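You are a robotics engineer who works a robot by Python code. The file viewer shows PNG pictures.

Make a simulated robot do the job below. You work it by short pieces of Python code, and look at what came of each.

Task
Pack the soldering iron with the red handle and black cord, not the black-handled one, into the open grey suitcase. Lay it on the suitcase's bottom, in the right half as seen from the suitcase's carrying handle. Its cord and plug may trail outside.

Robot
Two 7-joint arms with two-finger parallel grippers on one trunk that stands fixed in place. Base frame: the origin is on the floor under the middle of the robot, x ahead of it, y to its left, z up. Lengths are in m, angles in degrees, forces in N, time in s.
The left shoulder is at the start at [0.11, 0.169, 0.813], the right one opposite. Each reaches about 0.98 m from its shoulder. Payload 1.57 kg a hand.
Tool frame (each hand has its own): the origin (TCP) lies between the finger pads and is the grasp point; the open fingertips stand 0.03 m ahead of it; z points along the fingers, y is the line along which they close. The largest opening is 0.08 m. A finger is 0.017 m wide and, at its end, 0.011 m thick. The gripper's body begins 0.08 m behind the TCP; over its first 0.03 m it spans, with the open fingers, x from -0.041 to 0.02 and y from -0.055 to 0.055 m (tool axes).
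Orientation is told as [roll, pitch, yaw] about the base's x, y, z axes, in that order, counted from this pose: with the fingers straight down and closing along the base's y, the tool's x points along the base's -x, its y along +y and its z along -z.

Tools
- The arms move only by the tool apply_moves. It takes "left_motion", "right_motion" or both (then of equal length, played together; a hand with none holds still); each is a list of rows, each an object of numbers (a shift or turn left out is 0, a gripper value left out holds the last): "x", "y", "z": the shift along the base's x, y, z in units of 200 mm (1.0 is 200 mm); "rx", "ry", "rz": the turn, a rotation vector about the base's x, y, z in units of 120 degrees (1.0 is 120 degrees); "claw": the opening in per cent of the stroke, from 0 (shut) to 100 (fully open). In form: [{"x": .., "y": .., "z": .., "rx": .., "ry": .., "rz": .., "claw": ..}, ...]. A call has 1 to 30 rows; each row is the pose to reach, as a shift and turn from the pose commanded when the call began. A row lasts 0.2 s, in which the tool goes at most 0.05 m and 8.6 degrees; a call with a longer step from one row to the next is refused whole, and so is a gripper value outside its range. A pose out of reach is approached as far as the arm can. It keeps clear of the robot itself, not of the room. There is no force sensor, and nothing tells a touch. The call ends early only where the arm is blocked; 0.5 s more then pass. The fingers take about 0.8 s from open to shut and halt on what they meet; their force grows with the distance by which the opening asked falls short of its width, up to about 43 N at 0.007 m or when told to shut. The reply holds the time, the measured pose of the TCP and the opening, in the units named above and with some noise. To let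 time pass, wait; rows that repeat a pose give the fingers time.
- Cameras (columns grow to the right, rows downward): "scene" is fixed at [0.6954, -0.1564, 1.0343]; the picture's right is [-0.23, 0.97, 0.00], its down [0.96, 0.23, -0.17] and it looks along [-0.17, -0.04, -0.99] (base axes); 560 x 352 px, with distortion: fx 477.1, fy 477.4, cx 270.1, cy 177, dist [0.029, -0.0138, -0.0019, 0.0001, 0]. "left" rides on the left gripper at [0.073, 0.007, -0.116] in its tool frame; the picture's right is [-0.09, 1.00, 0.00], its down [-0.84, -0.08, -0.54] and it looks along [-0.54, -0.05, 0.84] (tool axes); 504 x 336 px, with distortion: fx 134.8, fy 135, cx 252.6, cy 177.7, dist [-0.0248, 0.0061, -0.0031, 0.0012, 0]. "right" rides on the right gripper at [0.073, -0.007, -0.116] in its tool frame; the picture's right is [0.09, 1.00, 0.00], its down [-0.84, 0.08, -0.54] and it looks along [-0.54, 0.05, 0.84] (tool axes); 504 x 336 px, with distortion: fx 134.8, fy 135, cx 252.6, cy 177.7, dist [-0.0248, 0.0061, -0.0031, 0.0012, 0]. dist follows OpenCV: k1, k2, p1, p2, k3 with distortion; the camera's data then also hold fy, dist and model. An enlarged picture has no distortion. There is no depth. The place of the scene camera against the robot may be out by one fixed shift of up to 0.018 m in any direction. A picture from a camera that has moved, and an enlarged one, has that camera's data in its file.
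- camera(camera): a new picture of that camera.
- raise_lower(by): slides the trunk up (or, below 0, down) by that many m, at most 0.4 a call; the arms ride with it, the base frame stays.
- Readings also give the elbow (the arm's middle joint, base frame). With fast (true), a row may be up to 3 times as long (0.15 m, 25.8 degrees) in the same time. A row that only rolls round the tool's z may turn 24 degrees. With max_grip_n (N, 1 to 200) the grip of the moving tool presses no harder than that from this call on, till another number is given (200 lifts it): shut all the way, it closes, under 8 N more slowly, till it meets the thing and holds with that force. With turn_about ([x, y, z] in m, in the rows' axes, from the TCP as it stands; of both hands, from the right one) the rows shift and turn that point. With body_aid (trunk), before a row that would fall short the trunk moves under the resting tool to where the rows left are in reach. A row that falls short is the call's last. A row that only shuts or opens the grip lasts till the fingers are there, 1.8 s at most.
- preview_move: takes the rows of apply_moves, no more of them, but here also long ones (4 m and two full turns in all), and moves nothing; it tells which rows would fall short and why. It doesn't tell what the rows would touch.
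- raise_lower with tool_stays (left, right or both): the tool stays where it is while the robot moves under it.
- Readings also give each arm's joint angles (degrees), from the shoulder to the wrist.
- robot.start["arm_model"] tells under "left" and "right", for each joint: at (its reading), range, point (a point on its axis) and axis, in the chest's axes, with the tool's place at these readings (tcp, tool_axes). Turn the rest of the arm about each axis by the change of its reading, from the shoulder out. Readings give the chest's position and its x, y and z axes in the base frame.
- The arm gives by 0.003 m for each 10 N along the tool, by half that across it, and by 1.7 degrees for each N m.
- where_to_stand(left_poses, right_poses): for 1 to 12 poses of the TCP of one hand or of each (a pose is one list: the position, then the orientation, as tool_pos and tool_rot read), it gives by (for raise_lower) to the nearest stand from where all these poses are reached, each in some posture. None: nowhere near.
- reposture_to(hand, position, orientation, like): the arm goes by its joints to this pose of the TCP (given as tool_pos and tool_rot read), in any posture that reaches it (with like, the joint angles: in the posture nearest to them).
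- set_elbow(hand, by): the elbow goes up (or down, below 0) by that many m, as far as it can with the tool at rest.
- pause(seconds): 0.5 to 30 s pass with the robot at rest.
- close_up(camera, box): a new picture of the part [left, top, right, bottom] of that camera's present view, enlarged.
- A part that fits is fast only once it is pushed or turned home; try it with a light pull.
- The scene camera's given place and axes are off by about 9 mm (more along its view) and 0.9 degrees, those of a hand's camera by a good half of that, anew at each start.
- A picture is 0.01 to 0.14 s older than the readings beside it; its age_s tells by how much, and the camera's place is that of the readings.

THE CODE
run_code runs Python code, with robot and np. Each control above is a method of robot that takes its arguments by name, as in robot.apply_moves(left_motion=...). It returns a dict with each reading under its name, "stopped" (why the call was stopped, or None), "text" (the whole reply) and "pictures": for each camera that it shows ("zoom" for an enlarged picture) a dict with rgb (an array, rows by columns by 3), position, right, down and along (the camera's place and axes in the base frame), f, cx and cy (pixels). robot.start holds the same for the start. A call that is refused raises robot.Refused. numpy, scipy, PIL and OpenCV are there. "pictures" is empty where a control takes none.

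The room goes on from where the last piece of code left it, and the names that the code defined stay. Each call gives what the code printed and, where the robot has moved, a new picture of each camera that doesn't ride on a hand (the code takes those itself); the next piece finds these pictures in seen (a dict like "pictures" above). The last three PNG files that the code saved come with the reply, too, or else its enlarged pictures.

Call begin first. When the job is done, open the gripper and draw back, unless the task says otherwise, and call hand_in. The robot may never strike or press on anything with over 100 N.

Request:
begin()

```text
The code runs in /workdir/runs/start0.
t: 0.0
left_tool_pos: [0.5062, 0.0847, 0.2267]
left_tool_rot: [-0.2, -0.2, 0.0]
left_opening: 0.0799
left_joint angles: [1.7, 5.9, -22.8, 26.1, -50.2, -39.2, -13.3]
left_elbow: [0.3229, 0.0395, 0.4447]
right_tool_pos: [0.4912, -0.3924, 0.303]
right_tool_rot: [-0.1, -0.1, 0.0]
right_opening: 0.0796
right_joint angles: [55.5, 9.1, -33.8, 22.6, -68.2, -39.3, -56.2]
right_elbow: [0.3892, -0.2335, 0.5202]
trunk travel left (down, up): [-0.127, 0.763]
chest position: [-0.0019, 0.0005, 0.7288]
chest axes: [[1.0, -0.0004, 0.0059], [0.0004, 1.0, -0.0012], [-0.0059, 0.0012, 1.0]]
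at 0 s; pictures: scene
```

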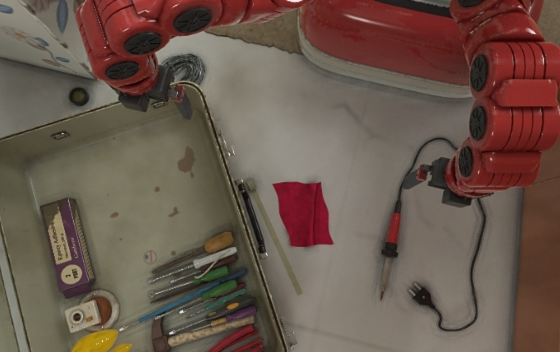

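```python
from PIL import Image
import cv2, json
print({k:v for k,v in robot.start.items() if k not in('pictures',)})
def save(p,name,s=2):
    im=Image.fromarray(p['rgb'].astype(np.uint8)); im=im.resize((im.width*s,im.height*s),Image.LANCZOS); im.save(name)
for c in ['scene','left','right']:
    r=robot.camera(camera=c)
    p=r['pictures'][c]
    print({k:v for k,v in p.items() if k!='rgb'})
    save(p,c+'.png',2 if c!='scene' else 3)
```

```text
{'stopped': None, 'text': 't: 0.0\nleft_tool_pos: [0.5062, 0.0847, 0.2267]\nleft_tool_rot: [-0.2, -0.2, 0.0]\nleft_opening: 0.0799\nleft_joint angles: [1.7, 5.9, -22.8, 26.1, -50.2, -39.2, -13.3]\nleft_elbow: [0.3229, 0.0395, 0.4447]\nright_tool_pos: [0.4912, -0.3924, 0.303]\nright_tool_rot: [-0.1, -0.1, 0.0]\nright_opening: 0.0796\nright_joint angles: [55.5, 9.1, -33.8, 22.6, -68.2, -39.3, -56.2]\nright_elbow: [0.3892, -0.2335, 0.5202]\ntrunk travel left (down, up): [-0.127, 0.763]\nchest position: [-0.0019, 0.0005, 0.7288]\nchest axes: [[1.0, -0.0004, 0.0059], [0.0004, 1.0, -0.0012], [-0.0059, 0.0012, 1.0]]', 't': 0.0, 'left_tool_pos': [0.5062, 0.0847, 0.2267], 'left_tool_rot': [-0.2, -0.2, 0.0], 'left_opening': 0.0799, 'left_joint angles': [1.7, 5.9, -22.8, 26.1, -50.2, -39.2, -13.3], 'left_elbow': [0.3229, 0.0395, 0.4447], 'right_tool_pos': [0.4912, -0.3924, 0.303], 'right_tool_rot': [-0.1, -0.1, 0.0], 'right_opening': 0.0796, 'right_joint angles': [55.5, 9.1, -33.8, 22.6, -68.2, -39.3, -56.2], 'right_elbow': [0.3892, -0.2335, 0.5202], 'trunk travel left (down, up)': [-0.127, 0.763], 'chest position': [-0.0019, 0.0005, 0.7288], 'chest axes': [[1.0, -0.0004, 0.0059], [0.0004, 1.0, -0.0012], [-0.0059, 0.0012, 1.0]], 'arm_model': {'left': {'at': [1.72, 5.92, -22.84, 26.08, -50.2, -39.22, -13.28], 'range': [[-141.0, 141.0], [-24.0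, 37.0], [-36.0, 36.0], [-17.0, 37.0], [-164.0, 164.0], [-39.0, 39.0], [-172.0, 172.0]], 'point': [[0.1148, 0.1684, 0.0836], [0.1314, 0.1692, -0.1151], [0.1652, 0.148, -0.2207], [0.3225, 0.0408, -0.287], [0.3724, 0.0525, -0.2608], [0.5095, 0.0849, -0.293], [0.5088, 0.0849, -0.353]], 'axis': [[0.0059, -0.0012, 1.0], [0.0902, -2.9986, -0.0042], [1.9074, 0.0565, 0.599], [-0.7727, -2.8225, 2.727], [-0.8671, -0.2024, -0.4552], [0.6874, -2.9202, -0.0109], [0.0108, -0.0012, 0.9999]], 'slides': [False, False, False, False, False, False, False], 'tcp': [0.5071, 0.0851, -0.508], 'tool_axes': [[-0.9999, 0.0006, 0.0108], [0.0006, 1.0, 0.0012], [-0.0108, 0.0012, -0.9999]]}, 'right': {'at': [55.5, 9.13, -33.83, 22.64, -68.17, -39.26, -56.16], 'range': [[-141.0, 141.0], [-24.0, 37.0], [-36.0, 36.0], [-17.0, 37.0], [-164.0, 164.0], [-39.0, 39.0], [-172.0, 172.0]], 'point': [[0.1148, -0.1704, 0.0832], [0.1291, -0.1925, -0.1134], [0.1824, -0.2142, -0.2074], [0.3898, -0.2337, -0.2134], [0.4185, -0.2761, -0.1869], [0.4967, -0.3933, -0.2186], [0.496, -0.3932, -0.2786]], 'axis': [[-0.0059, 0.0012, -1.0], [-2.4723, -1.6993, 0.0126], [-1.0112, 1.4644, -0.9126], [-0.3076, -2.2601, -3.2859], [0.4973, -0.7358, 0.4596], [-2.4924, -1.6696, 0.0238], [-0.0107, 0.0017, -0.9999]], 'slides': [False, False, False, False, False, False, False], 'tcp': [0.4944, -0.3929, -0.4335], 'tool_axes': [[-0.9999, 0.0003, 0.0107], [0.0004, 1.0, 0.0017], [-0.0107, 0.0017, -0.9999]]}}}
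{'position': array([ 0.6954, -0.1564,  1.0343]), 'right': array([-0.2283,  0.9736,  0.    ]), 'down': array([ 0.9594,  0.225 , -0.1701]), 'along': array([-0.1656, -0.0388, -0.9854]), 'f': 477.1, 'cx': 270.1, 'cy': 177.0, 'fy': 477.4, 'dist': array([ 0.029 , -0.0138, -0.0019,  0.0001,  0.    ]), 'model': 'radial', 'age_s': 0.028}
{'position': array([0.4338, 0.0929, 0.343 ]), 'right': array([ 9.390e-02,  9.956e-01, -6.000e-04]), 'down': array([ 0.8361, -0.0784,  0.5429]), 'along': array([ 0.5405, -0.0514, -0.8398]), 'f': 134.8, 'cx': 252.6, 'cy': 177.7, 'fy': 135.0, 'dist': array([-0.0248,  0.0061, -0.0031,  0.0012,  0.    ]), 'model': 'radial', 'age_s': 0.032}
{'position': array([ 0.4188, -0.4005,  0.4194]), 'right': array([-0.0909,  0.9958, -0.0022]), 'down': array([0.8364, 0.0776, 0.5426]), 'along': array([ 0.5404,  0.0475, -0.8401]), 'f': 134.8, 'cx': 252.6, 'cy': 177.7, 'fy': 135.0, 'dist': array([-0.0248,  0.0061, -0.0031,  0.0012,  0.    ]), 'model': 'radial', 'age_s': 0.026}
at 0 s; pictures: scene.png, left.png, right.png
```

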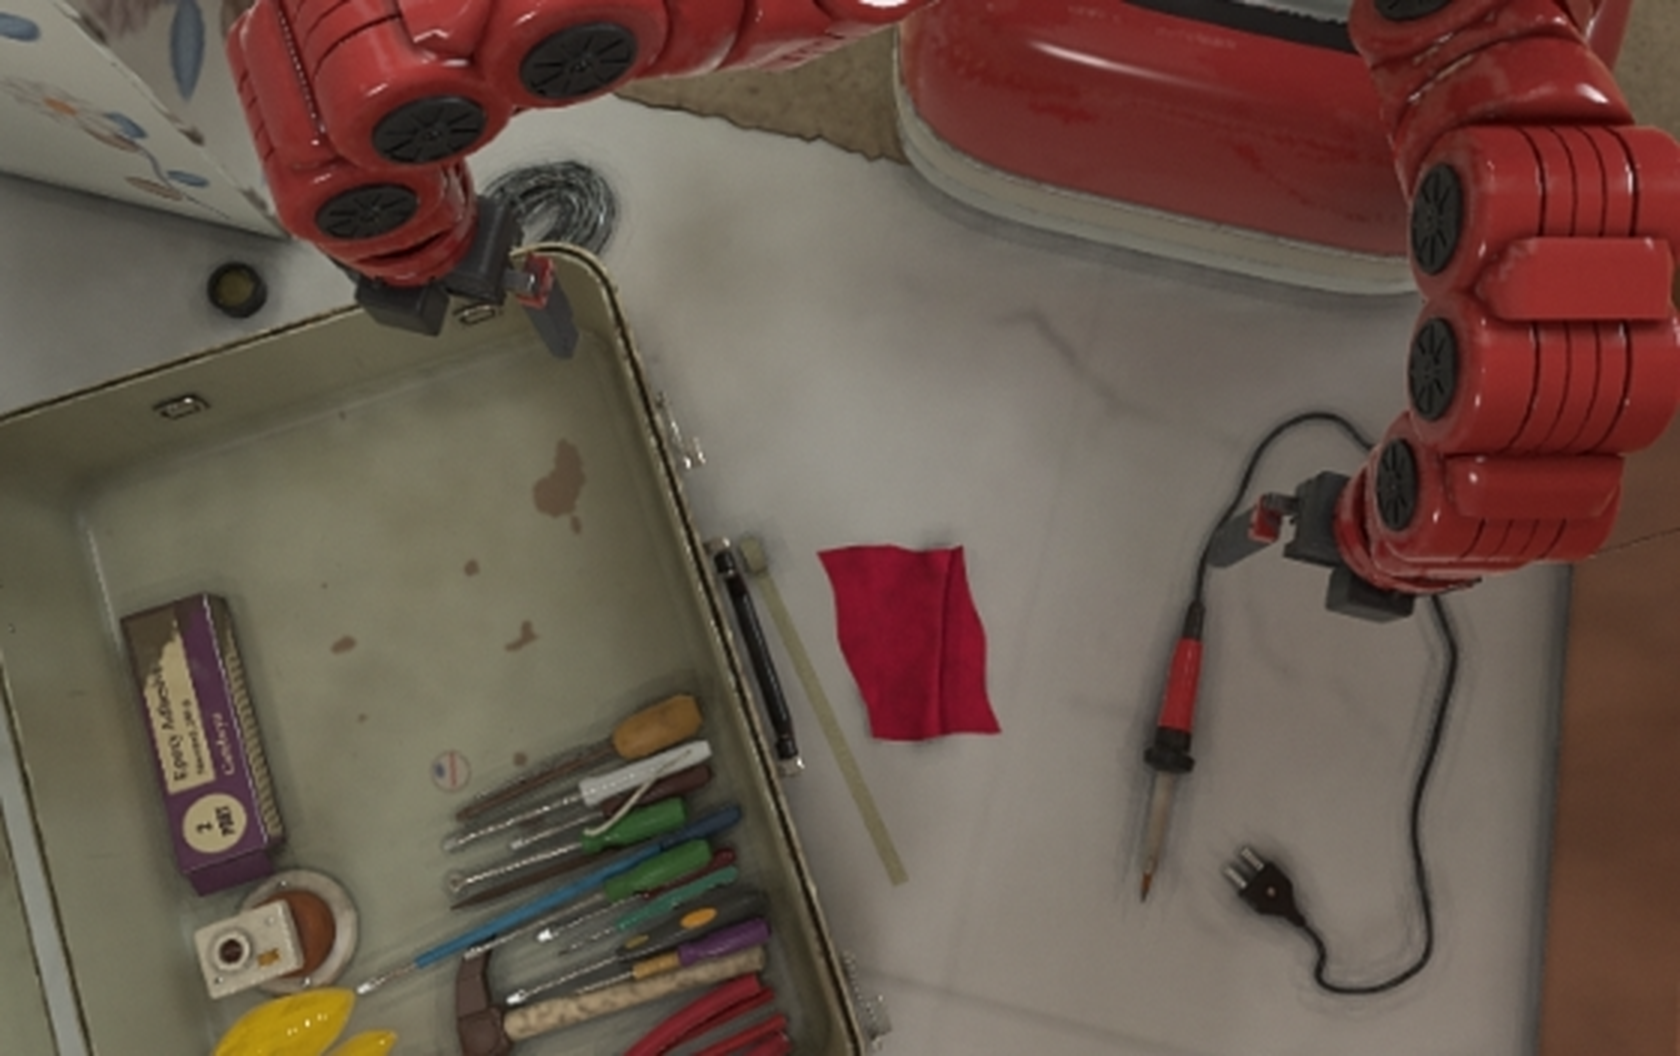

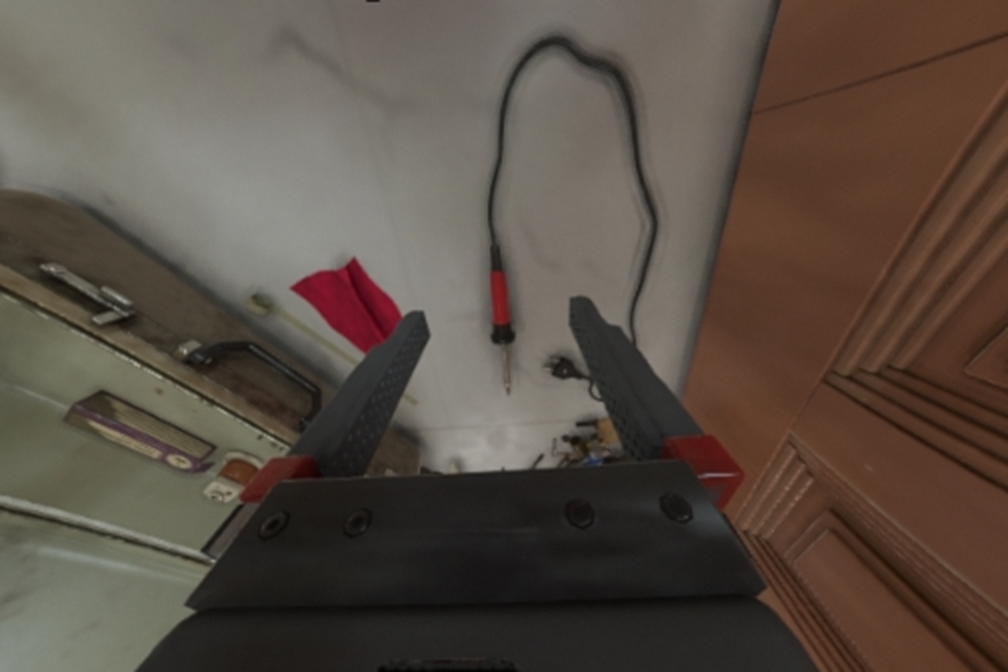

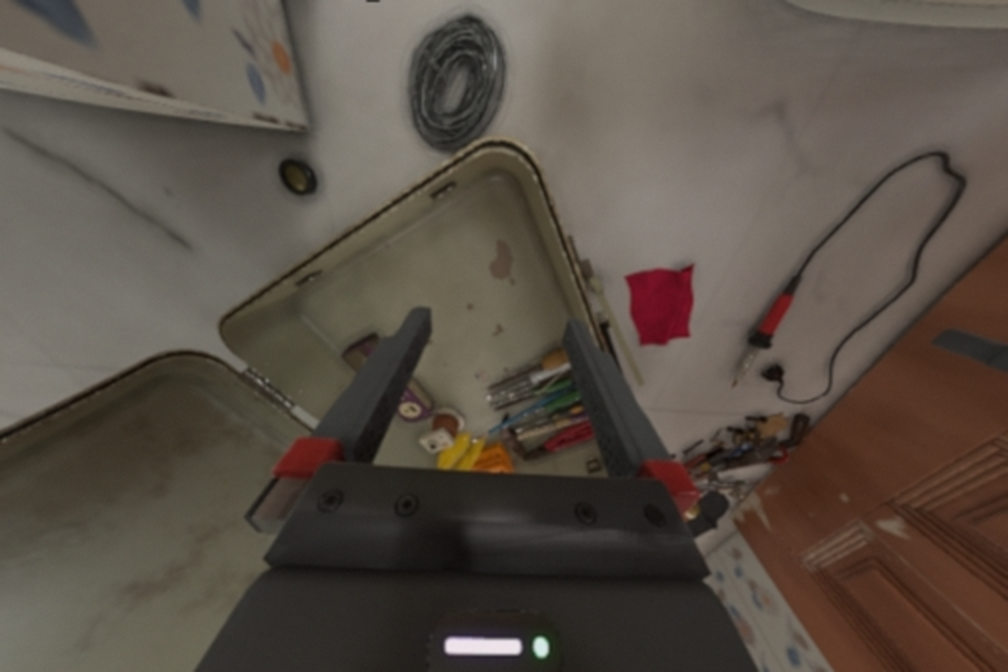

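```python
def ray(p,u,v):
    K=np.array([[p['f'],0,p['cx']],[0,p.get('fy',p['f']),p['cy']],[0,0,1.]])
    d=p.get('dist',None)
    if d is None: d=np.zeros(5)
    xy=cv2.undistortPoints(np.array([[[u,v]]],dtype=np.float64),K,np.array(d,dtype=np.float64)).ravel()
    w=np.array(p['right'])*xy[0]+np.array(p['down'])*xy[1]+np.array(p['along'])
    return np.array(p['position']),w/np.linalg.norm(w)
def onz(p,u,v,z=0):
    o,w=ray(p,u,v); return o+w*(z-o[2])/w[2]
def tri(*obs):
    A=np.zeros((3,3));b=np.zeros(3);R=[]
    for p,u,v in obs:
        o,w=ray(p,u,v);M=np.eye(3)-np.outer(w,w);A+=M;b+=M@o;R.append((o,M))
    x=np.linalg.solve(A,b)
    return x,[float(np.linalg.norm(M@(x-o))) for o,M in R]
def proj(p,X):
    X=np.atleast_2d(np.array(X,dtype=float))-np.array(p['position'])
    c=np.stack([X@np.array(p['right']),X@np.array(p['down']),X@np.array(p['along'])],1)
    K=np.array([[p['f'],0,p['cx']],[0,p.get('fy',p['f']),p['cy']],[0,0,1.]])
    d=p.get('dist',None)
    if d is None: d=np.zeros(5)
    return cv2.projectPoints(c,np.zeros(3),np.zeros(3),K,np.array(d,dtype=float))[0].reshape(-1,2)
np.set_printoptions(precision=4,suppress=True)
S0=robot.camera(camera='scene')['pictures']['scene'];L0=robot.camera(camera='left')['pictures']['left'];R0=robot.camera(camera='right')['pictures']['right']
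for n,s,l,r in [('tip',(1144,901),(508,394),(733,387)),('collar',(1169,755),(503,335),(760,341)),('redback',(1190,640),(497,271),(786,294)),('cloth',(819,552),(291,288),(625,277)),('cloth2',(963,546),(355,258),(693,265)),('plug',(1268,888),(563,367),(772,373))]:
    a=(S0,s[0]/3,s[1]/3);b=(L0,l[0]/2,l[1]/2);c=(R0,r[0]/2,r[1]/2)
    print(n,tri(a,b,c),tri(b,c)[0],onz(*a),onz(*b),onz(*c))
z=robot.close_up(camera='scene',box=[340,120,520,345])['pictures']['zoom'];save(z,'z1.png',1);print(z['rgb'].shape)
z=robot.close_up(camera='scene',box=[200,110,360,340])['pictures']['zoom'];save(z,'z2.png',1)
z=robot.close_up(camera='scene',box=[0,60,280,300])['pictures']['zoom'];save(z,'z3.png',1)
```

```text
tip (array([0.72  , 0.0787, 0.0127]), [0.009379930767094011, 0.00844984620299044, 0.004696315588313485]) [0.7124 0.0706 0.0187] [0.7243 0.0905 0.    ] [0.7314 0.0694 0.    ] [0.7234 0.0907 0.    ]
collar (array([0.6184, 0.0796, 0.0031]), [0.008720016833006142, 0.007457269564489156, 0.0029845328553828035]) [0.6142 0.0725 0.0076] [0.621  0.0888 0.    ] [0.6194 0.072  0.    ] [ 0.6166  0.0806 -0.    ]
redback (array([ 0.5324,  0.0809, -0.0077]), [0.009611430565893503, 0.00827695617607922, 0.001888354113980438]) [ 0.5292  0.0732 -0.0032] [0.5369 0.0882 0.    ] [0.5277 0.0734 0.    ] [0.529  0.0698 0.    ]
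cloth (array([ 0.5288, -0.1967, -0.0044]), [0.010834988982670846, 0.007973172650923078, 0.0044527358941438295]) [ 0.5255 -0.2029 -0.002 ] [ 0.5353 -0.1874  0.    ] [ 0.5233 -0.2009  0.    ] [ 0.5267 -0.2037  0.    ]
cloth2 (array([ 0.5006, -0.0955, -0.0063]), [0.011403656779721391, 0.00878470342167219, 0.00441144393075457]) [ 0.4976 -0.1027 -0.0041] [ 0.5069 -0.0858  0.    ] [ 0.4949 -0.1001  0.    ] [ 0.4989 -0.1053  0.    ]
plug (array([ 0.6946,  0.1695, -0.014 ]), [0.0077363140978255465, 0.007098297069243971, 0.002289552546425548]) [ 0.6897  0.1611 -0.0087] [0.6957 0.1731 0.    ] [0.6845 0.1596 0.    ] [0.6832 0.1489 0.    ]
(350, 560, 3)
at 0 s; pictures: z1.png, z2.png, z3.png
```

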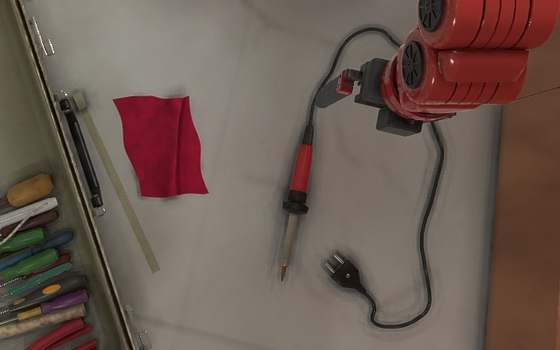

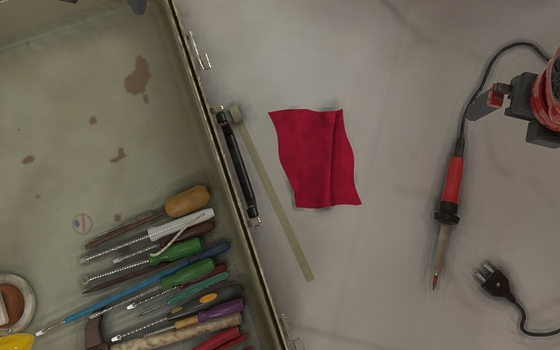

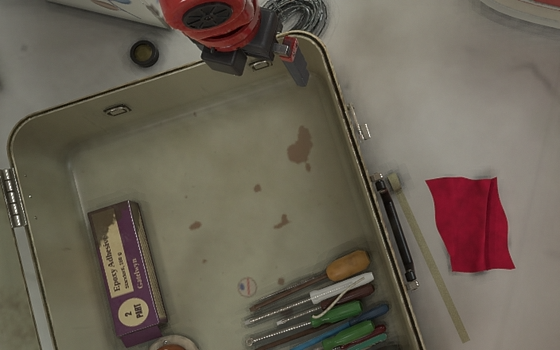

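```python
S0c=dict(S0); S0c['position']=S0['position']+np.array([-0.008,-0.016,0])
for n,s,r in [('rimcorner',(588,256),(517,147)),('lug1',(478,316),(443,190)),('lug2',(181,405),(309,278)),('stain',(560,485),(500,259)),('dot',(471,568),(470,306)),('stain3',(523,638),(497,329)),('awl',(658,724),(553,358)),('epoxy2',(213,822),(408,410)),('coil',(552,215),(457,82)),('cap',(237,289),(298,176))]:
    a=(S0c,s[0]/3,s[1]/3);c=(R0,r[0]/2,r[1]/2)
    print(n,tri(a,c),onz(*a),onz(*c))
print('latch',tri((L0,50/2,268/2),(S0c,661/3,398/3)))
print('handle',tri((L0,190/2,351/2),(S0c,720/3,548/3)))
print('tie',tri((L0,261/2,303/2),(S0c,752/3,553/3)),onz(S0c,898/3,881/3))
for name,pts in dict(cord=[(497,245),(491,210),(500,150),(505,100),(525,58),(555,40),(585,60),(615,72),(632,110),(638,170),(655,225),(645,275),(632,330)]).items():
    for u,v in pts: print(onz(L0,u/2,v/2,0.003))
for u,v in [(1435,600),(1452,660),(1440,730),(1415,820),(1428,920),(1410,975),(1360,992),(1322,980),(1320,945),(1300,920),(1240,865)]: print(onz(S0c,u/3,v/3,0.003))
print('base',[onz(S0c,u/3,v/3,0.0) for u,v in [(900,160),(1000,230),(1200,275),(1400,295)]])
print('door',[onz(S0c,u/3,v/3,0.0) for u,v in [(1570,570),(1540,1040)]])
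for h in ['left','right']:
  for P in [[0.57,0.073,0.012,0,0,0],[0.5,-0.4,0.02,0,0,0],[0.5,-0.4,0.02,0,0,-60],[0.5,-0.4,0.02,0,0,30],[0.5,-0.4,0.02,0,0,-150],[0.5,-0.4,0.02,0,0,120]]:
    try:
        r=robot.where_to_stand(**{h+'_poses':[P]}); print(h,P,r['text'])
    except Exception as e: print(e)
```

```text
rimcorner (array([ 0.3924, -0.3927,  0.1358]), [0.0013602421311535618, 0.0013602421311535097]) [ 0.3467 -0.425   0.    ] [ 0.3813 -0.3904  0.    ]
lug1 (array([ 0.4326, -0.468 ,  0.0801]), [0.0004824982806278857, 0.0004824982806277282]) [ 0.4113 -0.4934  0.    ] [ 0.4356 -0.4834  0.    ]
lug2 (array([ 0.5422, -0.644 ,  0.0828]), [0.002894572329325598, 0.002894572329325754]) [ 0.5282 -0.6883  0.    ] [ 0.5731 -0.6998  0.    ]
stain (array([ 0.5203, -0.4014, -0.0088]), [0.0011948778258380874, 0.001194877825838115]) [ 0.5223 -0.4005  0.    ] [ 0.5176 -0.4003  0.    ]
dot (array([ 0.5966, -0.4451,  0.003 ]), [0.0017796524809073945, 0.0017796524809074049]) [ 0.5968 -0.4477  0.    ] [ 0.5971 -0.4437  0.    ]
stain3 (array([ 0.637 , -0.3969, -0.002 ]), [0.0010690544876838205, 0.0010690544876837925]) [ 0.6375 -0.3975  0.    ] [ 0.6355 -0.396   0.    ]
awl (array([ 0.6767, -0.2885,  0.0123]), [0.002900996167603338, 0.0029009961676034176]) [ 0.6751 -0.2873  0.    ] [ 0.6862 -0.2876  0.    ]
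epoxy2 (array([ 0.808 , -0.5583,  0.0389]), [0.0019837881794371945, 0.00198378817943738]) [ 0.8128 -0.5756  0.    ] [ 0.8471 -0.5721  0.    ]
coil (array([ 0.3285, -0.4598,  0.0117]), [0.0043335407786924225, 0.00433354077869236]) [ 0.3215 -0.4598  0.    ] [ 0.3289 -0.4648  0.    ]
cap (array([ 0.4352, -0.6697,  0.0078]), [0.0008173620150350498, 0.0008173620150347572]) [ 0.4328 -0.6744  0.    ] [ 0.4359 -0.674   0.    ]
latch (array([ 0.4624, -0.3286,  0.0977]), [0.002097039874529815, 0.0020970398745298294])
handle (array([ 0.5544, -0.265 ,  0.1   ]), [0.0007656764601354463, 0.0007656764601355701])
tie (array([ 0.539 , -0.251 ,  0.0026]), [0.000595880612661293, 0.0005958806126612878]) [ 0.7426 -0.0961  0.    ]
[0.4965 0.0769 0.003 ]
[0.4591 0.0743 0.003 ]
[0.4065 0.0898 0.003 ]
[0.3693 0.0983 0.003 ]
[0.3435 0.1185 0.003 ]
[0.3351 0.1448 0.003 ]
[0.3497 0.1714 0.003 ]
[0.3599 0.1989 0.003 ]
[0.3876 0.2183 0.003 ]
[0.4365 0.2319 0.003 ]
[0.4916 0.2603 0.003 ]
[0.5492 0.2593 0.003 ]
[0.6271 0.2553 0.003 ]
[0.4607 0.2375 0.003 ]
[0.5008 0.256  0.003 ]
[0.552  0.2554 0.003 ]
[0.6181 0.2481 0.003 ]
[0.6834 0.2674 0.003 ]
[0.7227 0.2611 0.003 ]
[0.7418 0.2295 0.003 ]
[0.74   0.2029 0.003 ]
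[0.7173 0.1977 0.003 ]
[0.7039 0.1814 0.003 ]
[0.6767 0.1344 0.003 ]
base [array([ 0.2177, -0.212 ,  0.    ]), array([ 0.2553, -0.1258,  0.    ]), array([0.2562, 0.0282, 0.    ]), array([0.2381, 0.1767, 0.    ])]
door [array([0.4163, 0.3296, 0.    ]), array([0.7447, 0.3551, 0.    ])]
left [0.57, 0.073, 0.012, 0, 0, 0] by: -0.1
left [0.5, -0.4, 0.02, 0, 0, 0] by: None
left [0.5, -0.4, 0.02, 0, 0, -60] by: None
left [0.5, -0.4, 0.02, 0, 0, 30] by: None
left [0.5, -0.4, 0.02, 0, 0, -150] by: None
left [0.5, -0.4, 0.02, 0, 0, 120] by: None
right [0.57, 0.073, 0.012, 0, 0, 0] by: None
right [0.5, -0.4, 0.02, 0, 0, 0] by: -0.1
right [0.5, -0.4, 0.02, 0, 0, -60] by: -0.1
right [0.5, -0.4, 0.02, 0, 0, 30] by: -0.1
right [0.5, -0.4, 0.02, 0, 0, -150] by: -0.1
right [0.5, -0.4, 0.02, 0, 0, 120] by: -0.1
at 0 s; pictures: scene
```

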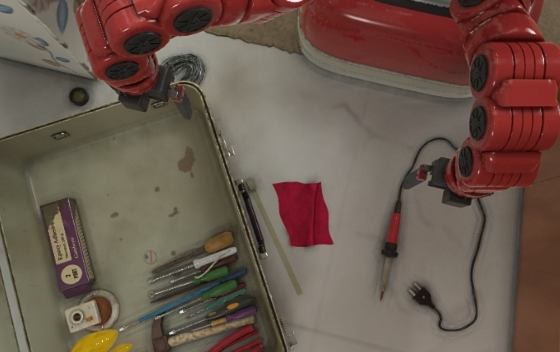

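```python
import time
for u,v in [(612,290),(700,550),(865,1050),(0,415),(250,333),(530,250),(0,665),(85,1050)]: print((u,v),onz(S0c,u/3,v/3,0.135))
print('bottom')
for u,v in [(80,490),(560,355),(120,612),(213,592),(285,845),(190,895),(700,700),(456,818),(445,848),(450,770)]: print((u,v),onz(S0c,u/3,v/3,0.01))
print('R0 rim')
for u,v in [(222,325),(300,265),(460,155),(535,170),(590,320),(320,425)]: print((u,v),onz(R0,u/2,v/2,0.135))
t=time.time()
for P in [[0.57,0.073,0.012,r,p,y] for r,p,y in [(0,-15,0),(0,-30,0),(15,0,0),(30,0,0),(15,-15,0),(15,-30,0),(0,0,180)]]:
    r=robot.where_to_stand(right_poses=[P]); print('right',P,r['text'],time.time()-t)
for y in [0.04,0.0,-0.04]:
    P=[0.55,y,0.012,0,0,0]
    r=robot.where_to_stand(right_poses=[P]); print('right',P,r['text'],time.time()-t)
for y in [-0.1,-0.2,-0.3]:
    P=[0.5,y,0.012,0,0,0]
    r=robot.where_to_stand(left_poses=[P]); print('left',P,r['text'],time.time()-t)
```

```text
(612, 290) [ 0.4101 -0.3709  0.135 ]
(700, 550) [ 0.5642 -0.2733  0.135 ]
(865, 1050) [ 0.8359 -0.1039  0.135 ]
(0, 415) [ 0.582  -0.7309  0.135 ]
(250, 333) [ 0.4927 -0.592   0.135 ]
(530, 250) [ 0.3959 -0.4302  0.135 ]
(0, 665) [ 0.7344 -0.6797  0.135 ]
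(85, 1050) [ 0.9408 -0.5568  0.135 ]
bottom
(80, 490) [ 0.6073 -0.735   0.01  ]
(560, 355) [ 0.429  -0.4234  0.01  ]
(120, 612) [ 0.6856 -0.6799  0.01  ]
(213, 592) [ 0.6567 -0.6199  0.01  ]
(285, 845) [ 0.8153 -0.5185  0.01  ]
(190, 895) [ 0.8625 -0.5723  0.01  ]
(700, 700) [ 0.652  -0.2613  0.01  ]
(456, 818) [ 0.7707 -0.4078  0.01  ]
(445, 848) [ 0.7922 -0.4097  0.01  ]
(450, 770) [ 0.7397 -0.4209  0.01  ]
R0 rim
(222, 325) [ 0.5914 -0.7275  0.135 ]
(300, 265) [ 0.5102 -0.6089  0.135 ]
(460, 155) [ 0.4031 -0.4415  0.135 ]
(535, 170) [ 0.408  -0.3761  0.135 ]
(590, 320) [ 0.5443 -0.2911  0.135 ]
(320, 425) [ 0.7558 -0.657   0.135 ]
right [0.57, 0.073, 0.012, 0, -15, 0] by: None 0.20209980010986328
right [0.57, 0.073, 0.012, 0, -30, 0] by: None 0.4107182025909424
right [0.57, 0.073, 0.012, 15, 0, 0] by: -0.1 0.6152617931365967
right [0.57, 0.073, 0.012, 30, 0, 0] by: -0.1 0.821993350982666
right [0.57, 0.073, 0.012, 15, -15, 0] by: None 1.0244026184082031
right [0.57, 0.073, 0.012, 15, -30, 0] by: None 1.224273681640625
right [0.57, 0.073, 0.012, 0, 0, 180] by: None 1.4267871379852295
right [0.55, 0.04, 0.012, 0, 0, 0] by: None 1.6306171417236328
right [0.55, 0.0, 0.012, 0, 0, 0] by: -0.1 1.8393635749816895
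right [0.55, -0.04, 0.012, 0, 0, 0] by: -0.1 2.0456018447875977
left [0.5, -0.1, 0.012, 0, 0, 0] by: -0.1 2.2410900592803955
left [0.5, -0.2, 0.012, 0, 0, 0] by: None 2.4378955364227295
left [0.5, -0.3, 0.012, 0, 0, 0] by: None 2.6597437858581543
at 0 s; pictures: scene
```

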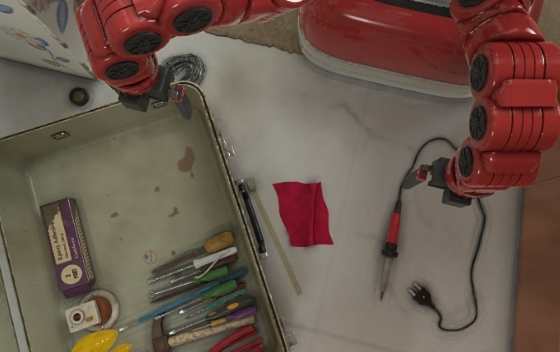

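```python
for x in [0.555,0.57]:
  for roll in [0,3,6,9,12]:
    for pitch in [0,5]:
        P=[x,0.073,0.034,roll,pitch,0]
        r=robot.where_to_stand(right_poses=[P]); print('right',P,r['text'])
r=robot.preview_move(left_motion=[dict(x=0,y=0.1/0.2,z=0.28/0.2)]);print(r['text'])
r=robot.preview_move(right_motion=[dict(x=0.07/0.2,y=0.46/0.2,z=-0.15/0.2)]);print(r['text'])
```

```text
right [0.555, 0.073, 0.034, 0, 0, 0] by: None
right [0.555, 0.073, 0.034, 0, 5, 0] by: None
right [0.555, 0.073, 0.034, 3, 0, 0] by: None
right [0.555, 0.073, 0.034, 3, 5, 0] by: None
right [0.555, 0.073, 0.034, 6, 0, 0] by: None
right [0.555, 0.073, 0.034, 6, 5, 0] by: None
right [0.555, 0.073, 0.034, 9, 0, 0] by: None
right [0.555, 0.073, 0.034, 9, 5, 0] by: None
right [0.555, 0.073, 0.034, 12, 0, 0] by: None
right [0.555, 0.073, 0.034, 12, 5, 0] by: None
right [0.57, 0.073, 0.034, 0, 0, 0] by: None
right [0.57, 0.073, 0.034, 0, 5, 0] by: None
right [0.57, 0.073, 0.034, 3, 0, 0] by: None
right [0.57, 0.073, 0.034, 3, 5, 0] by: None
right [0.57, 0.073, 0.034, 6, 0, 0] by: None
right [0.57, 0.073, 0.034, 6, 5, 0] by: None
right [0.57, 0.073, 0.034, 9, 0, 0] by: None
right [0.57, 0.073, 0.034, 9, 5, 0] by: -0.1
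right [0.57, 0.073, 0.034, 12, 0, 0] by: None
right [0.57, 0.073, 0.034, 12, 5, 0] by: -0.1
left hand would fall short: row 1 (row 1: joint 3, 6 at its end (1 is at the shoulder); short by 0.204 m and 0.0 degrees; the last pose is in reach with the trunk moved by 0.2 m; with body_aid the robot looks for a place from which the rows are in reach)
right hand would fall short: row 1 (row 1: the arm would meet the other arm; short by 0.058 m and 0.0 degrees; no clear posture reaches the last pose from here; it does with the tool turned by [11.0, 11.0, 0.0] degrees about the base axes; with body_aid the robot looks for a place from which the rows are in reach)
at 0 s; pictures: scene
```

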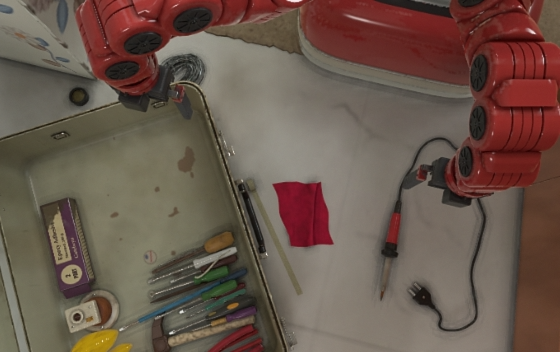

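```python
from scipy.spatial.transform import Rotation as Rot
from scipy.optimize import least_squares
AM=robot.start['arm_model']
T0=np.diag([-1.,1,-1])
def rpy2R(rpy): return Rot.from_euler('xyz',rpy,degrees=True).as_matrix()@T0
def R2rpy(R): return Rot.from_matrix(R@T0.T).as_euler('xyz',degrees=True)
CH=np.array(robot.start['chest position']);CA=np.array(robot.start['chest axes']).T
def fk(h,q,dz=0):
    m=AM[h];R=np.eye(3);t=np.zeros(3);pts=[]
    for i in range(7):
        p=np.array(m['point'][i]);a=np.array(m['axis'][i])
        pts.append(R@p+t)
        Ri=Rot.from_rotvec(a*np.radians(q[i]-m['at'][i])).as_matrix()
        t=t+R@(p-Ri@p);R=R@Ri
    pts.append(R@np.array(m['tcp'])+t)
    pts=np.array(pts)@CA.T+CH+[0,0,dz]
    return pts,CA@R@np.array(m['tool_axes']).T
def ik(h,pos,rpy,q0,dz=0,w=0.0005):
    m=AM[h];rg=np.array(m['range']);Rt=rpy2R(rpy);q0=np.clip(q0,rg[:,0]+.01,rg[:,1]-.01)
    def f(q):
        p,R=fk(h,q,dz)
        return np.r_[p[-1]-pos,0.2*Rot.from_matrix(R@Rt.T).as_rotvec(),w*np.radians(q-q0)]
    s=least_squares(f,q0,bounds=(rg[:,0],rg[:,1]))
    return s.x,np.linalg.norm(s.fun[:6])
for h in ['left','right']: print(fk(h,AM[h]['at'])[0])
rng=np.random.default_rng(0)
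def iks(h,pos,rpy,dz,n=12):
    rg=np.array(AM[h]['range']);out=[]
    for i in range(n):
        q0=rng.uniform(rg[:,0],rg[:,1])*0.7 if i else np.array(AM[h]['at'])
        q,e=ik(h,np.array(pos),rpy,q0,dz)
        if e<0.002: out.append(q)
    return out
for dz in [-0.1,-0.125]:
  for q in iks('right',[0.565,0.073,0.034],[0,0,0],dz): print(dz,q.round(0),fk('right',q,dz)[0][[3,5]].ravel())
```

```text
[[0.1125 0.169  0.8129]
 [0.1302 0.1695 0.6143]
 [0.1647 0.1482 0.5089]
 [0.3223 0.0408 0.4437]
 [0.3721 0.0525 0.4701]
 [0.5094 0.0848 0.4387]
 [0.509  0.0848 0.3787]
 [0.5082 0.0848 0.2237]]
[[ 0.1123 -0.1698  0.8129]
 [ 0.1278 -0.1922  0.6164]
 [ 0.1816 -0.214   0.5227]
 [ 0.3891 -0.2336  0.518 ]
 [ 0.4176 -0.276   0.5447]
 [ 0.4959 -0.3933  0.5136]
 [ 0.4956 -0.3932  0.4536]
 [ 0.4949 -0.3931  0.2987]]
at 0 s; pictures: none, as the robot has not moved
```

```python
for roll,pitch in [(0,5),(0,10),(4,4),(5,0),(8,0),(10,0),(12,0),(15,0),(6,6),(8,4),(10,5)]:
  for dz in [-0.125,-0.1,-0.06]:
    s=iks('right',[0.565,0.073,0.034],[roll,pitch,0],dz,5)
    print(roll,pitch,dz,[q.round(0) for q in s][:2])
```

```text
0 5 -0.125 []
0 5 -0.1 []
0 5 -0.06 []
0 10 -0.125 []
0 10 -0.1 []
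0 10 -0.06 []
4 4 -0.125 []
4 4 -0.1 []
4 4 -0.06 []
5 0 -0.125 []
5 0 -0.1 []
5 0 -0.06 []
8 0 -0.125 []
8 0 -0.1 []
8 0 -0.06 []
10 0 -0.125 []
10 0 -0.1 []
10 0 -0.06 []
12 0 -0.125 []
12 0 -0.1 []
12 0 -0.06 []
15 0 -0.125 []
15 0 -0.1 []
15 0 -0.06 []
6 6 -0.125 []
6 6 -0.1 []
6 6 -0.06 []
8 4 -0.125 []
8 4 -0.1 []
8 4 -0.06 []
10 5 -0.125 []
10 5 -0.1 []
10 5 -0.06 []
at 0 s; pictures: none, as the robot has not moved
```

```python
for pos,rpy,dz in [([0.565,0.073,0.034],[15,0,0],-0.12),([0.5,-0.4,0.02],[0,0,0],-0.1),([0.4912,-0.3924,0.303],[0,0,0],0),([0.55,0,0.012],[0,0,0],-0.12)]:
    q,e=ik('right',np.array(pos),rpy,np.array(AM['right']['at']),dz)
    p,R=fk('right',q,dz);print(q.round(1),e,p[-1],R2rpy(R))
```

```text
[ -7.8  12.   -6.7  12.9   3.5 -26.7  15.2] 0.02334267795557861 [0.5507 0.067  0.0429] [16.0157 -4.0258 -1.1175]
[ 43.3  10.8  -6.7  12.7 -11.1 -27.5 -34.9] 0.008896245075046624 [ 0.4952 -0.3972  0.0238] [-0.8121 -1.4672  0.0101]
[ 56.3   8.9 -35.6  22.8 -71.7 -39.  -57.5] 2.169657312462945e-07 [ 0.4912 -0.3924  0.303 ] [-0.  0. -0.]
[ -8.7  11.5  -6.7  12.7 -10.8 -27.7  17.2] 0.015665921656653353 [ 0.5407 -0.0036  0.0183] [ 1.1546 -2.7331 -0.0273]
at 0 s; pictures: none, as the robot has not moved
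```

```python
state={k:robot.start[k] for k in robot.start if k.startswith(('left_','right_'))}
cmd={h:(np.array(robot.start[h+'_tool_pos']),rpy2R(robot.start[h+'_tool_rot'])) for h in ['left','right']}
def upd(r):
    for k in r:
        if k.startswith(('left_','right_')): state[k]=r[k]
def cur(h): return np.array(state[h+'_tool_pos']),rpy2R(state[h+'_tool_rot'])
def rows_to(h,pos,rpy=None,step=0.03,astep=6,claw=None,base=None,ease=False):
    p0,R0_=base if base is not None else cur(h)
    d=np.array(pos)-p0
    rv=np.zeros(3) if rpy is None else Rot.from_matrix(rpy2R(rpy)@R0_.T).as_rotvec(degrees=True)
    n=int(max(1,np.ceil(np.linalg.norm(d)/step),np.ceil(np.linalg.norm(rv)/astep)))
    rows=[]
    for i in range(1,n+1):
        f=i/n
        r=dict(zip(['x','y','z','rx','ry','rz'],[float(v) for v in np.r_[d*f/0.2,rv*f/120]]))
        if claw is not None: r['claw']=claw
        rows.append(r)
    return rows
def brief(r,h):
    print('t',r.get('t'),'stopped',r['stopped'],h,r[h+'_tool_pos'],r[h+'_tool_rot'],'open',r[h+'_opening'],'q',r[h+'_joint angles'],'elb',r[h+'_elbow'],'trunk',r.get('trunk travel left (down, up)'))
def go(h,pos,rpy=None,step=0.03,astep=6,claw=None,**kw):
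    rows=rows_to(h,pos,rpy,step,astep,claw)
    assert len(rows)<=30,len(rows)
    r=robot.apply_moves(**{h+'_motion':rows},**kw);upd(r);brief(r,h)
    if 'short' in r['text']: print(r['text'])
    return r
def pv(h,pos,rpy=None,step=0.03,astep=6):
    r=robot.preview_move(**{h+'_motion':rows_to(h,pos,rpy,step,astep)});print(h,pos,rpy,'->',r['text'])
for pos,rpy in [([0.58,0.19,0.45],[0,-50,0]),([0.62,0.19,0.55],[0,-65,0]),([0.62,0.19,0.62],[0,-80,0]),([0.55,0.2,0.35],[0,-30,0]),([0.45,0.21,0.24],[0,0,0]),([0.68,0.19,0.62],[0,-80,0])]:
    pv('left',pos,rpy)
```

```text
left [0.58, 0.19, 0.45] [0, -50, 0] -> left hand would fall short: row 7, 8, 9 (row 7: joint 3, 4 at its end (1 is at the shoulder); short by 0.027 m and 5.0 degrees; the last pose is in reach with the trunk moved by 0.1 m; with body_aid the robot looks for a place from which the rows are in reach)
left [0.62, 0.19, 0.55] [0, -65, 0] -> left hand would fall short: row 7, 8, 9, 10, 11, 12 (row 7: joint 3, 4 at its end (1 is at the shoulder); short by 0.008 m and 2.0 degrees; the last pose is in reach with the trunk moved by 0.15 m; with body_aid the robot looks for a place from which the rows are in reach)
left [0.62, 0.19, 0.62] [0, -80, 0] -> left hand would fall short: row 7, 8, 9, 10, 11, 12, 13, 14, 15 (row 7: joint 3, 4 at its end (1 is at the shoulder); short by 0.021 m and 4.0 degrees; the last pose is in reach with the trunk moved by 0.15 m; with body_aid the robot looks for a place from which the rows are in reach)
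left [0.55, 0.2, 0.35] [0, -30, 0] -> every row is in reach
left [0.45, 0.21, 0.24] [0, 0, 0] -> every row is in reach
left [0.68, 0.19, 0.62] [0, -80, 0] -> left hand would fall short: row 9, 10, 11, 12, 13, 14, 15 (row 9: joint 3, 4 at its end (1 is at the shoulder); short by 0.013 m and 3.0 degrees; another posture of the arm reaches the last pose; with body_aid the robot looks for a place from which the rows are in reach)
at 0 s; pictures: scene
```

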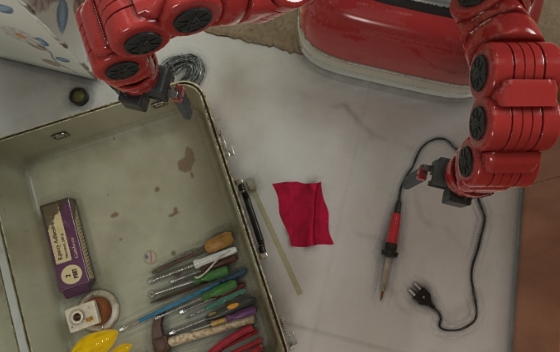

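```python
for pos,rpy in [([0.64,0.2,0.45],[0,-50,0]),([0.68,0.2,0.5],[0,-60,0]),([0.72,0.2,0.55],[0,-70,0]),([0.76,0.2,0.62],[0,-80,0]),([0.62,0.2,0.40],[0,-40,0])]:
    pv('left',pos,rpy)
z=robot.close_up(camera='left',box=[300,0,504,336])['pictures']['zoom'];save(z,'z1.png',2)
z=robot.close_up(camera='right',box=[320,120,504,336])['pictures']['zoom'];save(z,'z2.png',2)
z=robot.close_up(camera='left',box=[200,100,320,220])['pictures']['zoom'];save(z,'z3.png',2);ZL=z
print({k:v for k,v in z.items() if k!='rgb'})
print([onz(L0,u/2,v/2) for u,v in [(778,5),(750,120),(715,260),(683,390)]])
print([onz(R0,u/2,v/2) for u,v in [(1000,250),(900,340),(815,425)]])
```

```text
left [0.64, 0.2, 0.45] [0, -50, 0] -> every row is in reach
left [0.68, 0.2, 0.5] [0, -60, 0] -> every row is in reach
left [0.72, 0.2, 0.55] [0, -70, 0] -> every row is in reach
left [0.76, 0.2, 0.62] [0, -80, 0] -> every row is in reach
left [0.62, 0.2, 0.4] [0, -40, 0] -> every row is in reach
{'position': array([0.4338, 0.0929, 0.343 ]), 'right': array([ 0.0939,  0.9956, -0.0006]), 'down': array([ 0.8361, -0.0784,  0.5429]), 'along': array([ 0.5405, -0.0514, -0.8398]), 'f': 370.3, 'cx': 231.5, 'cy': 214.1, 'age_s': 0.032}
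[array([0.3332, 0.3292, 0.    ]), array([0.4052, 0.3361, 0.    ]), array([0.5392, 0.3449, 0.    ]), array([0.7514, 0.3607, 0.    ])]
[array([0.4405, 0.3377, 0.    ]), array([0.593 , 0.3363, 0.    ]), array([0.8147, 0.3434, 0.    ])]
at 0 s; pictures: scene, z1.png, z2.png, z3.png
```

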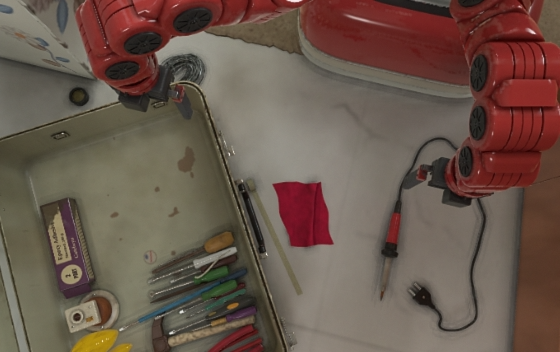

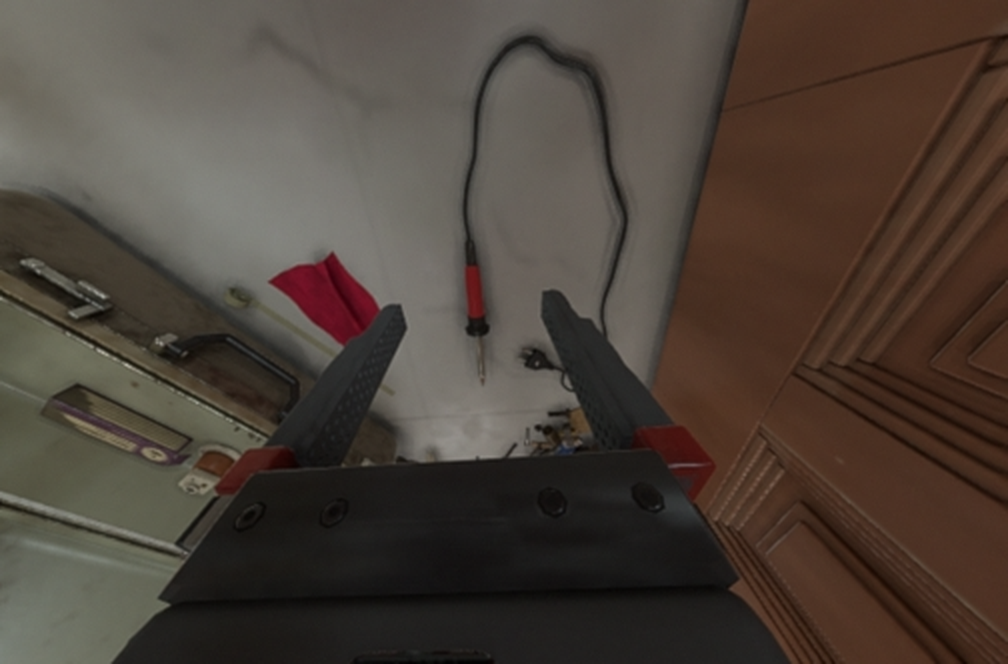

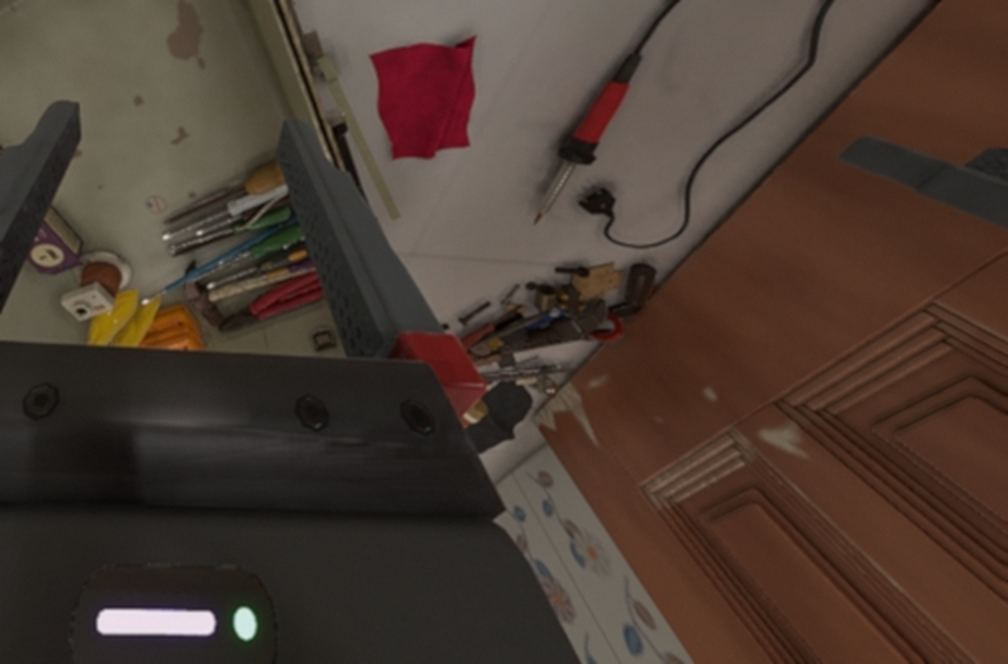

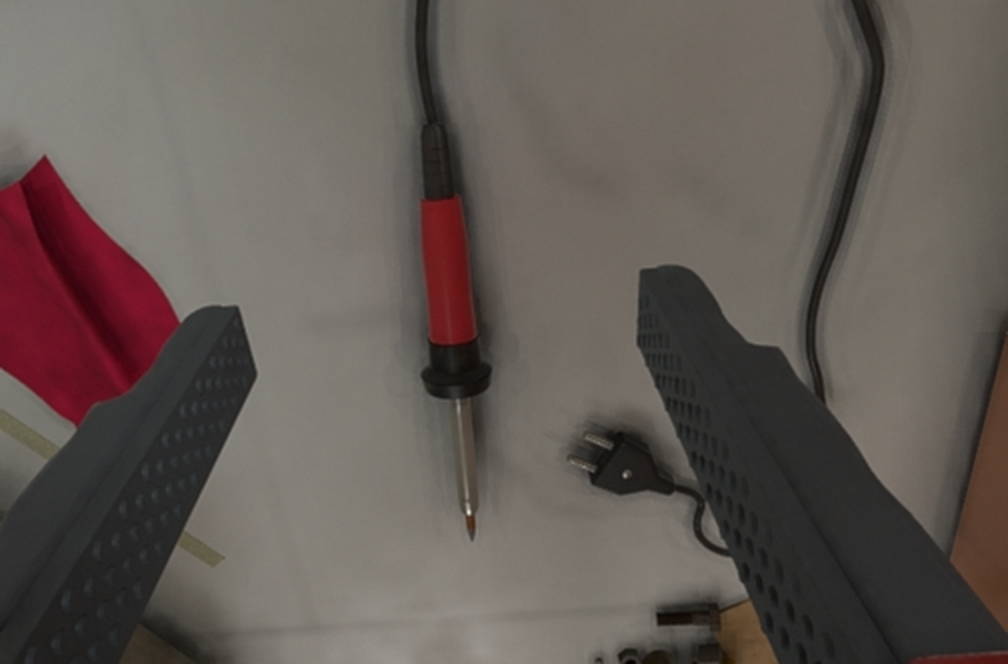

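```python
r=go('left',[0.60,0.14,0.36],[0,-32,0])
if r['left_elbow'][1]<0.2:
    r=go('left',[0.72,0.19,0.55],[0,-70,0])
L1=robot.camera(camera='left')['pictures']['left'];save(L1,'l.png')
R1=robot.camera(camera='right')['pictures']['right'];save(R1,'r.png')
for roll in [0,4,8,12,15]:
    P=[0.565,0.073,0.034,roll,0,0]
    r=robot.where_to_stand(right_poses=[P]); print('right',P,r['text'])
```

```text
t 2.5 stopped None left [0.6, 0.1427, 0.3597] [0.4, -32.0, -0.2] open 0.0799 q [0.4, 6.7, -29.1, 32.0, -57.7, -33.1, -32.7] elb [0.324, 0.0353, 0.5013] trunk [-0.127, 0.763]
t 4.7 stopped None left [0.7223, 0.188, 0.5502] [-0.3, -69.7, 0.3] open 0.0799 q [12.0, 9.5, -29.5, 30.9, -33.7, -25.6, -37.1] elb [0.3688, 0.0779, 0.5283] trunk [-0.127, 0.763]
right [0.565, 0.073, 0.034, 0, 0, 0] by: -0.1
right [0.565, 0.073, 0.034, 4, 0, 0] by: -0.1
right [0.565, 0.073, 0.034, 8, 0, 0] by: -0.1
right [0.565, 0.073, 0.034, 12, 0, 0] by: -0.1
right [0.565, 0.073, 0.034, 15, 0, 0] by: -0.1
at 5 s; pictures: scene, l.png, r.png
```

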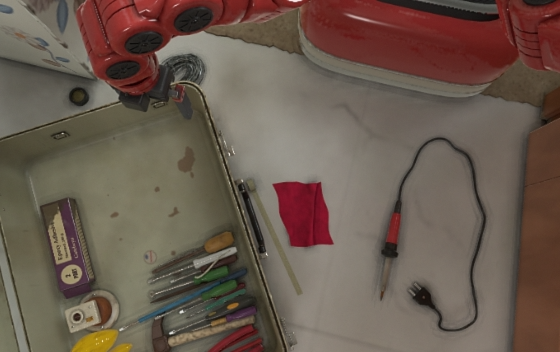

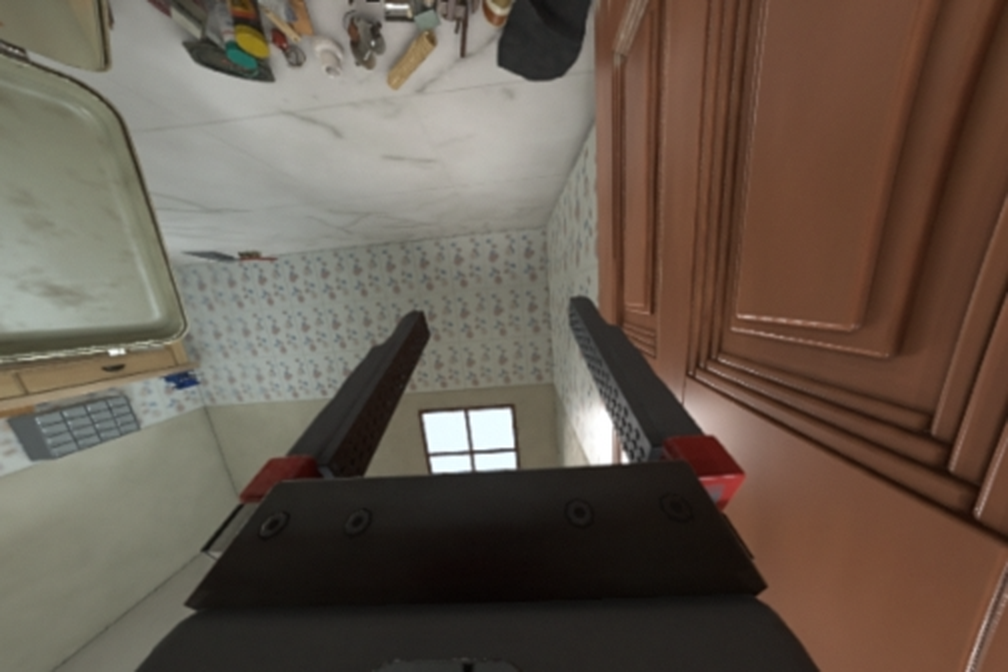

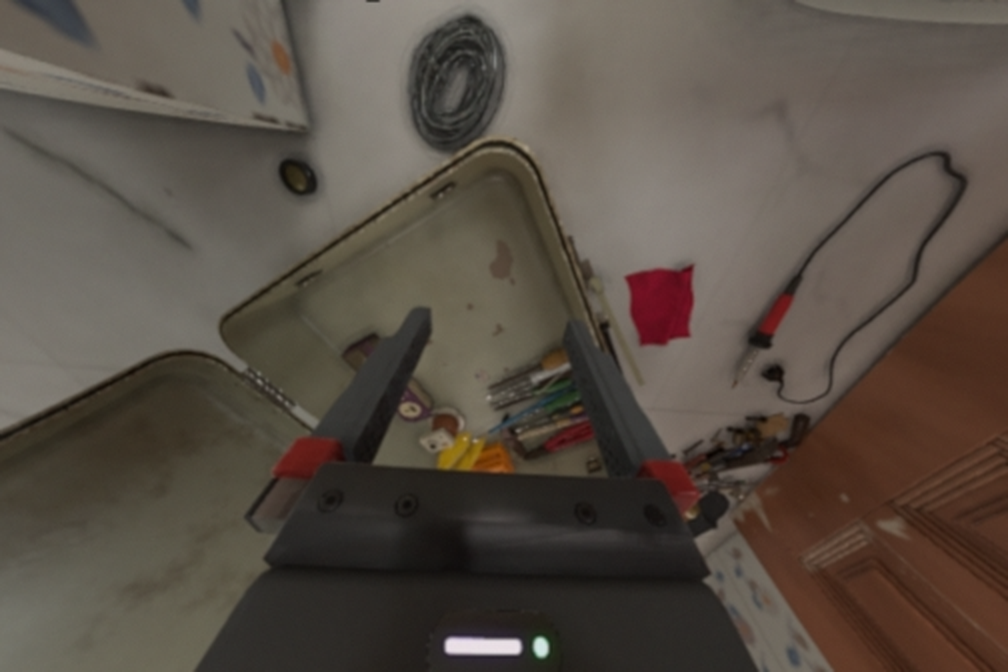

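```python
pv('right',[0.50,-0.15,0.26],[0,0,0])
pv('right',[0.55,0.06,0.23],[0,0,0])
pv('right',[0.53,0.03,0.20],[0,0,0])
```

```text
right [0.5, -0.15, 0.26] [0, 0, 0] -> every row is in reach
right [0.55, 0.06, 0.23] [0, 0, 0] -> right hand would fall short: row 13, 16 (row 13: the arm would meet the other arm; short by 0.026 m and 0.0 degrees; another posture of the arm reaches the last pose; with body_aid the robot looks for a place from which the rows are in reach)
right [0.53, 0.03, 0.2] [0, 0, 0] -> every row is in reach
at 5 s; pictures: scene
```

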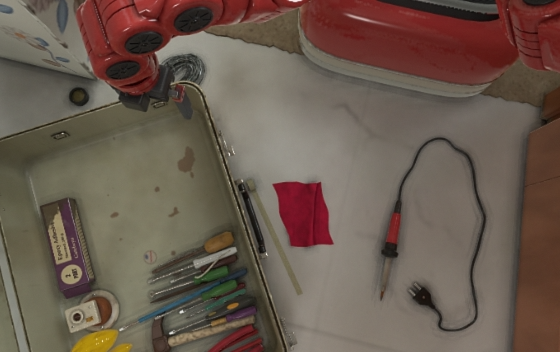

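```python
r=go('right',[0.50,-0.15,0.26],[0,0,0])
R2=robot.camera(camera='right')['pictures']['right'];save(R2,'r.png')
pv('right',[0.565,0.073,0.18],[0,0,0])
pv('right',[0.565,0.073,0.15],[0,0,0])
pv('right',[0.565,0.073,0.15],[5,0,0])
pv('left',[0.74,0.22,0.60],[0,-78,0])
```

```text
t 7.7 stopped None right [0.501, -0.1495, 0.2578] [0.4, 0.0, 0.0] open 0.0796 q [15.1, 5.6, -32.5, 26.4, -70.0, -37.7, -30.2] elb [0.336, -0.0516, 0.4863] trunk [-0.127, 0.763]
right [0.565, 0.073, 0.18] [0, 0, 0] -> every row is in reach
right [0.565, 0.073, 0.15] [0, 0, 0] -> every row is in reach
right [0.565, 0.073, 0.15] [5, 0, 0] -> every row is in reach
left [0.74, 0.22, 0.6] [0, -78, 0] -> every row is in reach
at 8 s; pictures: scene, r.png
```

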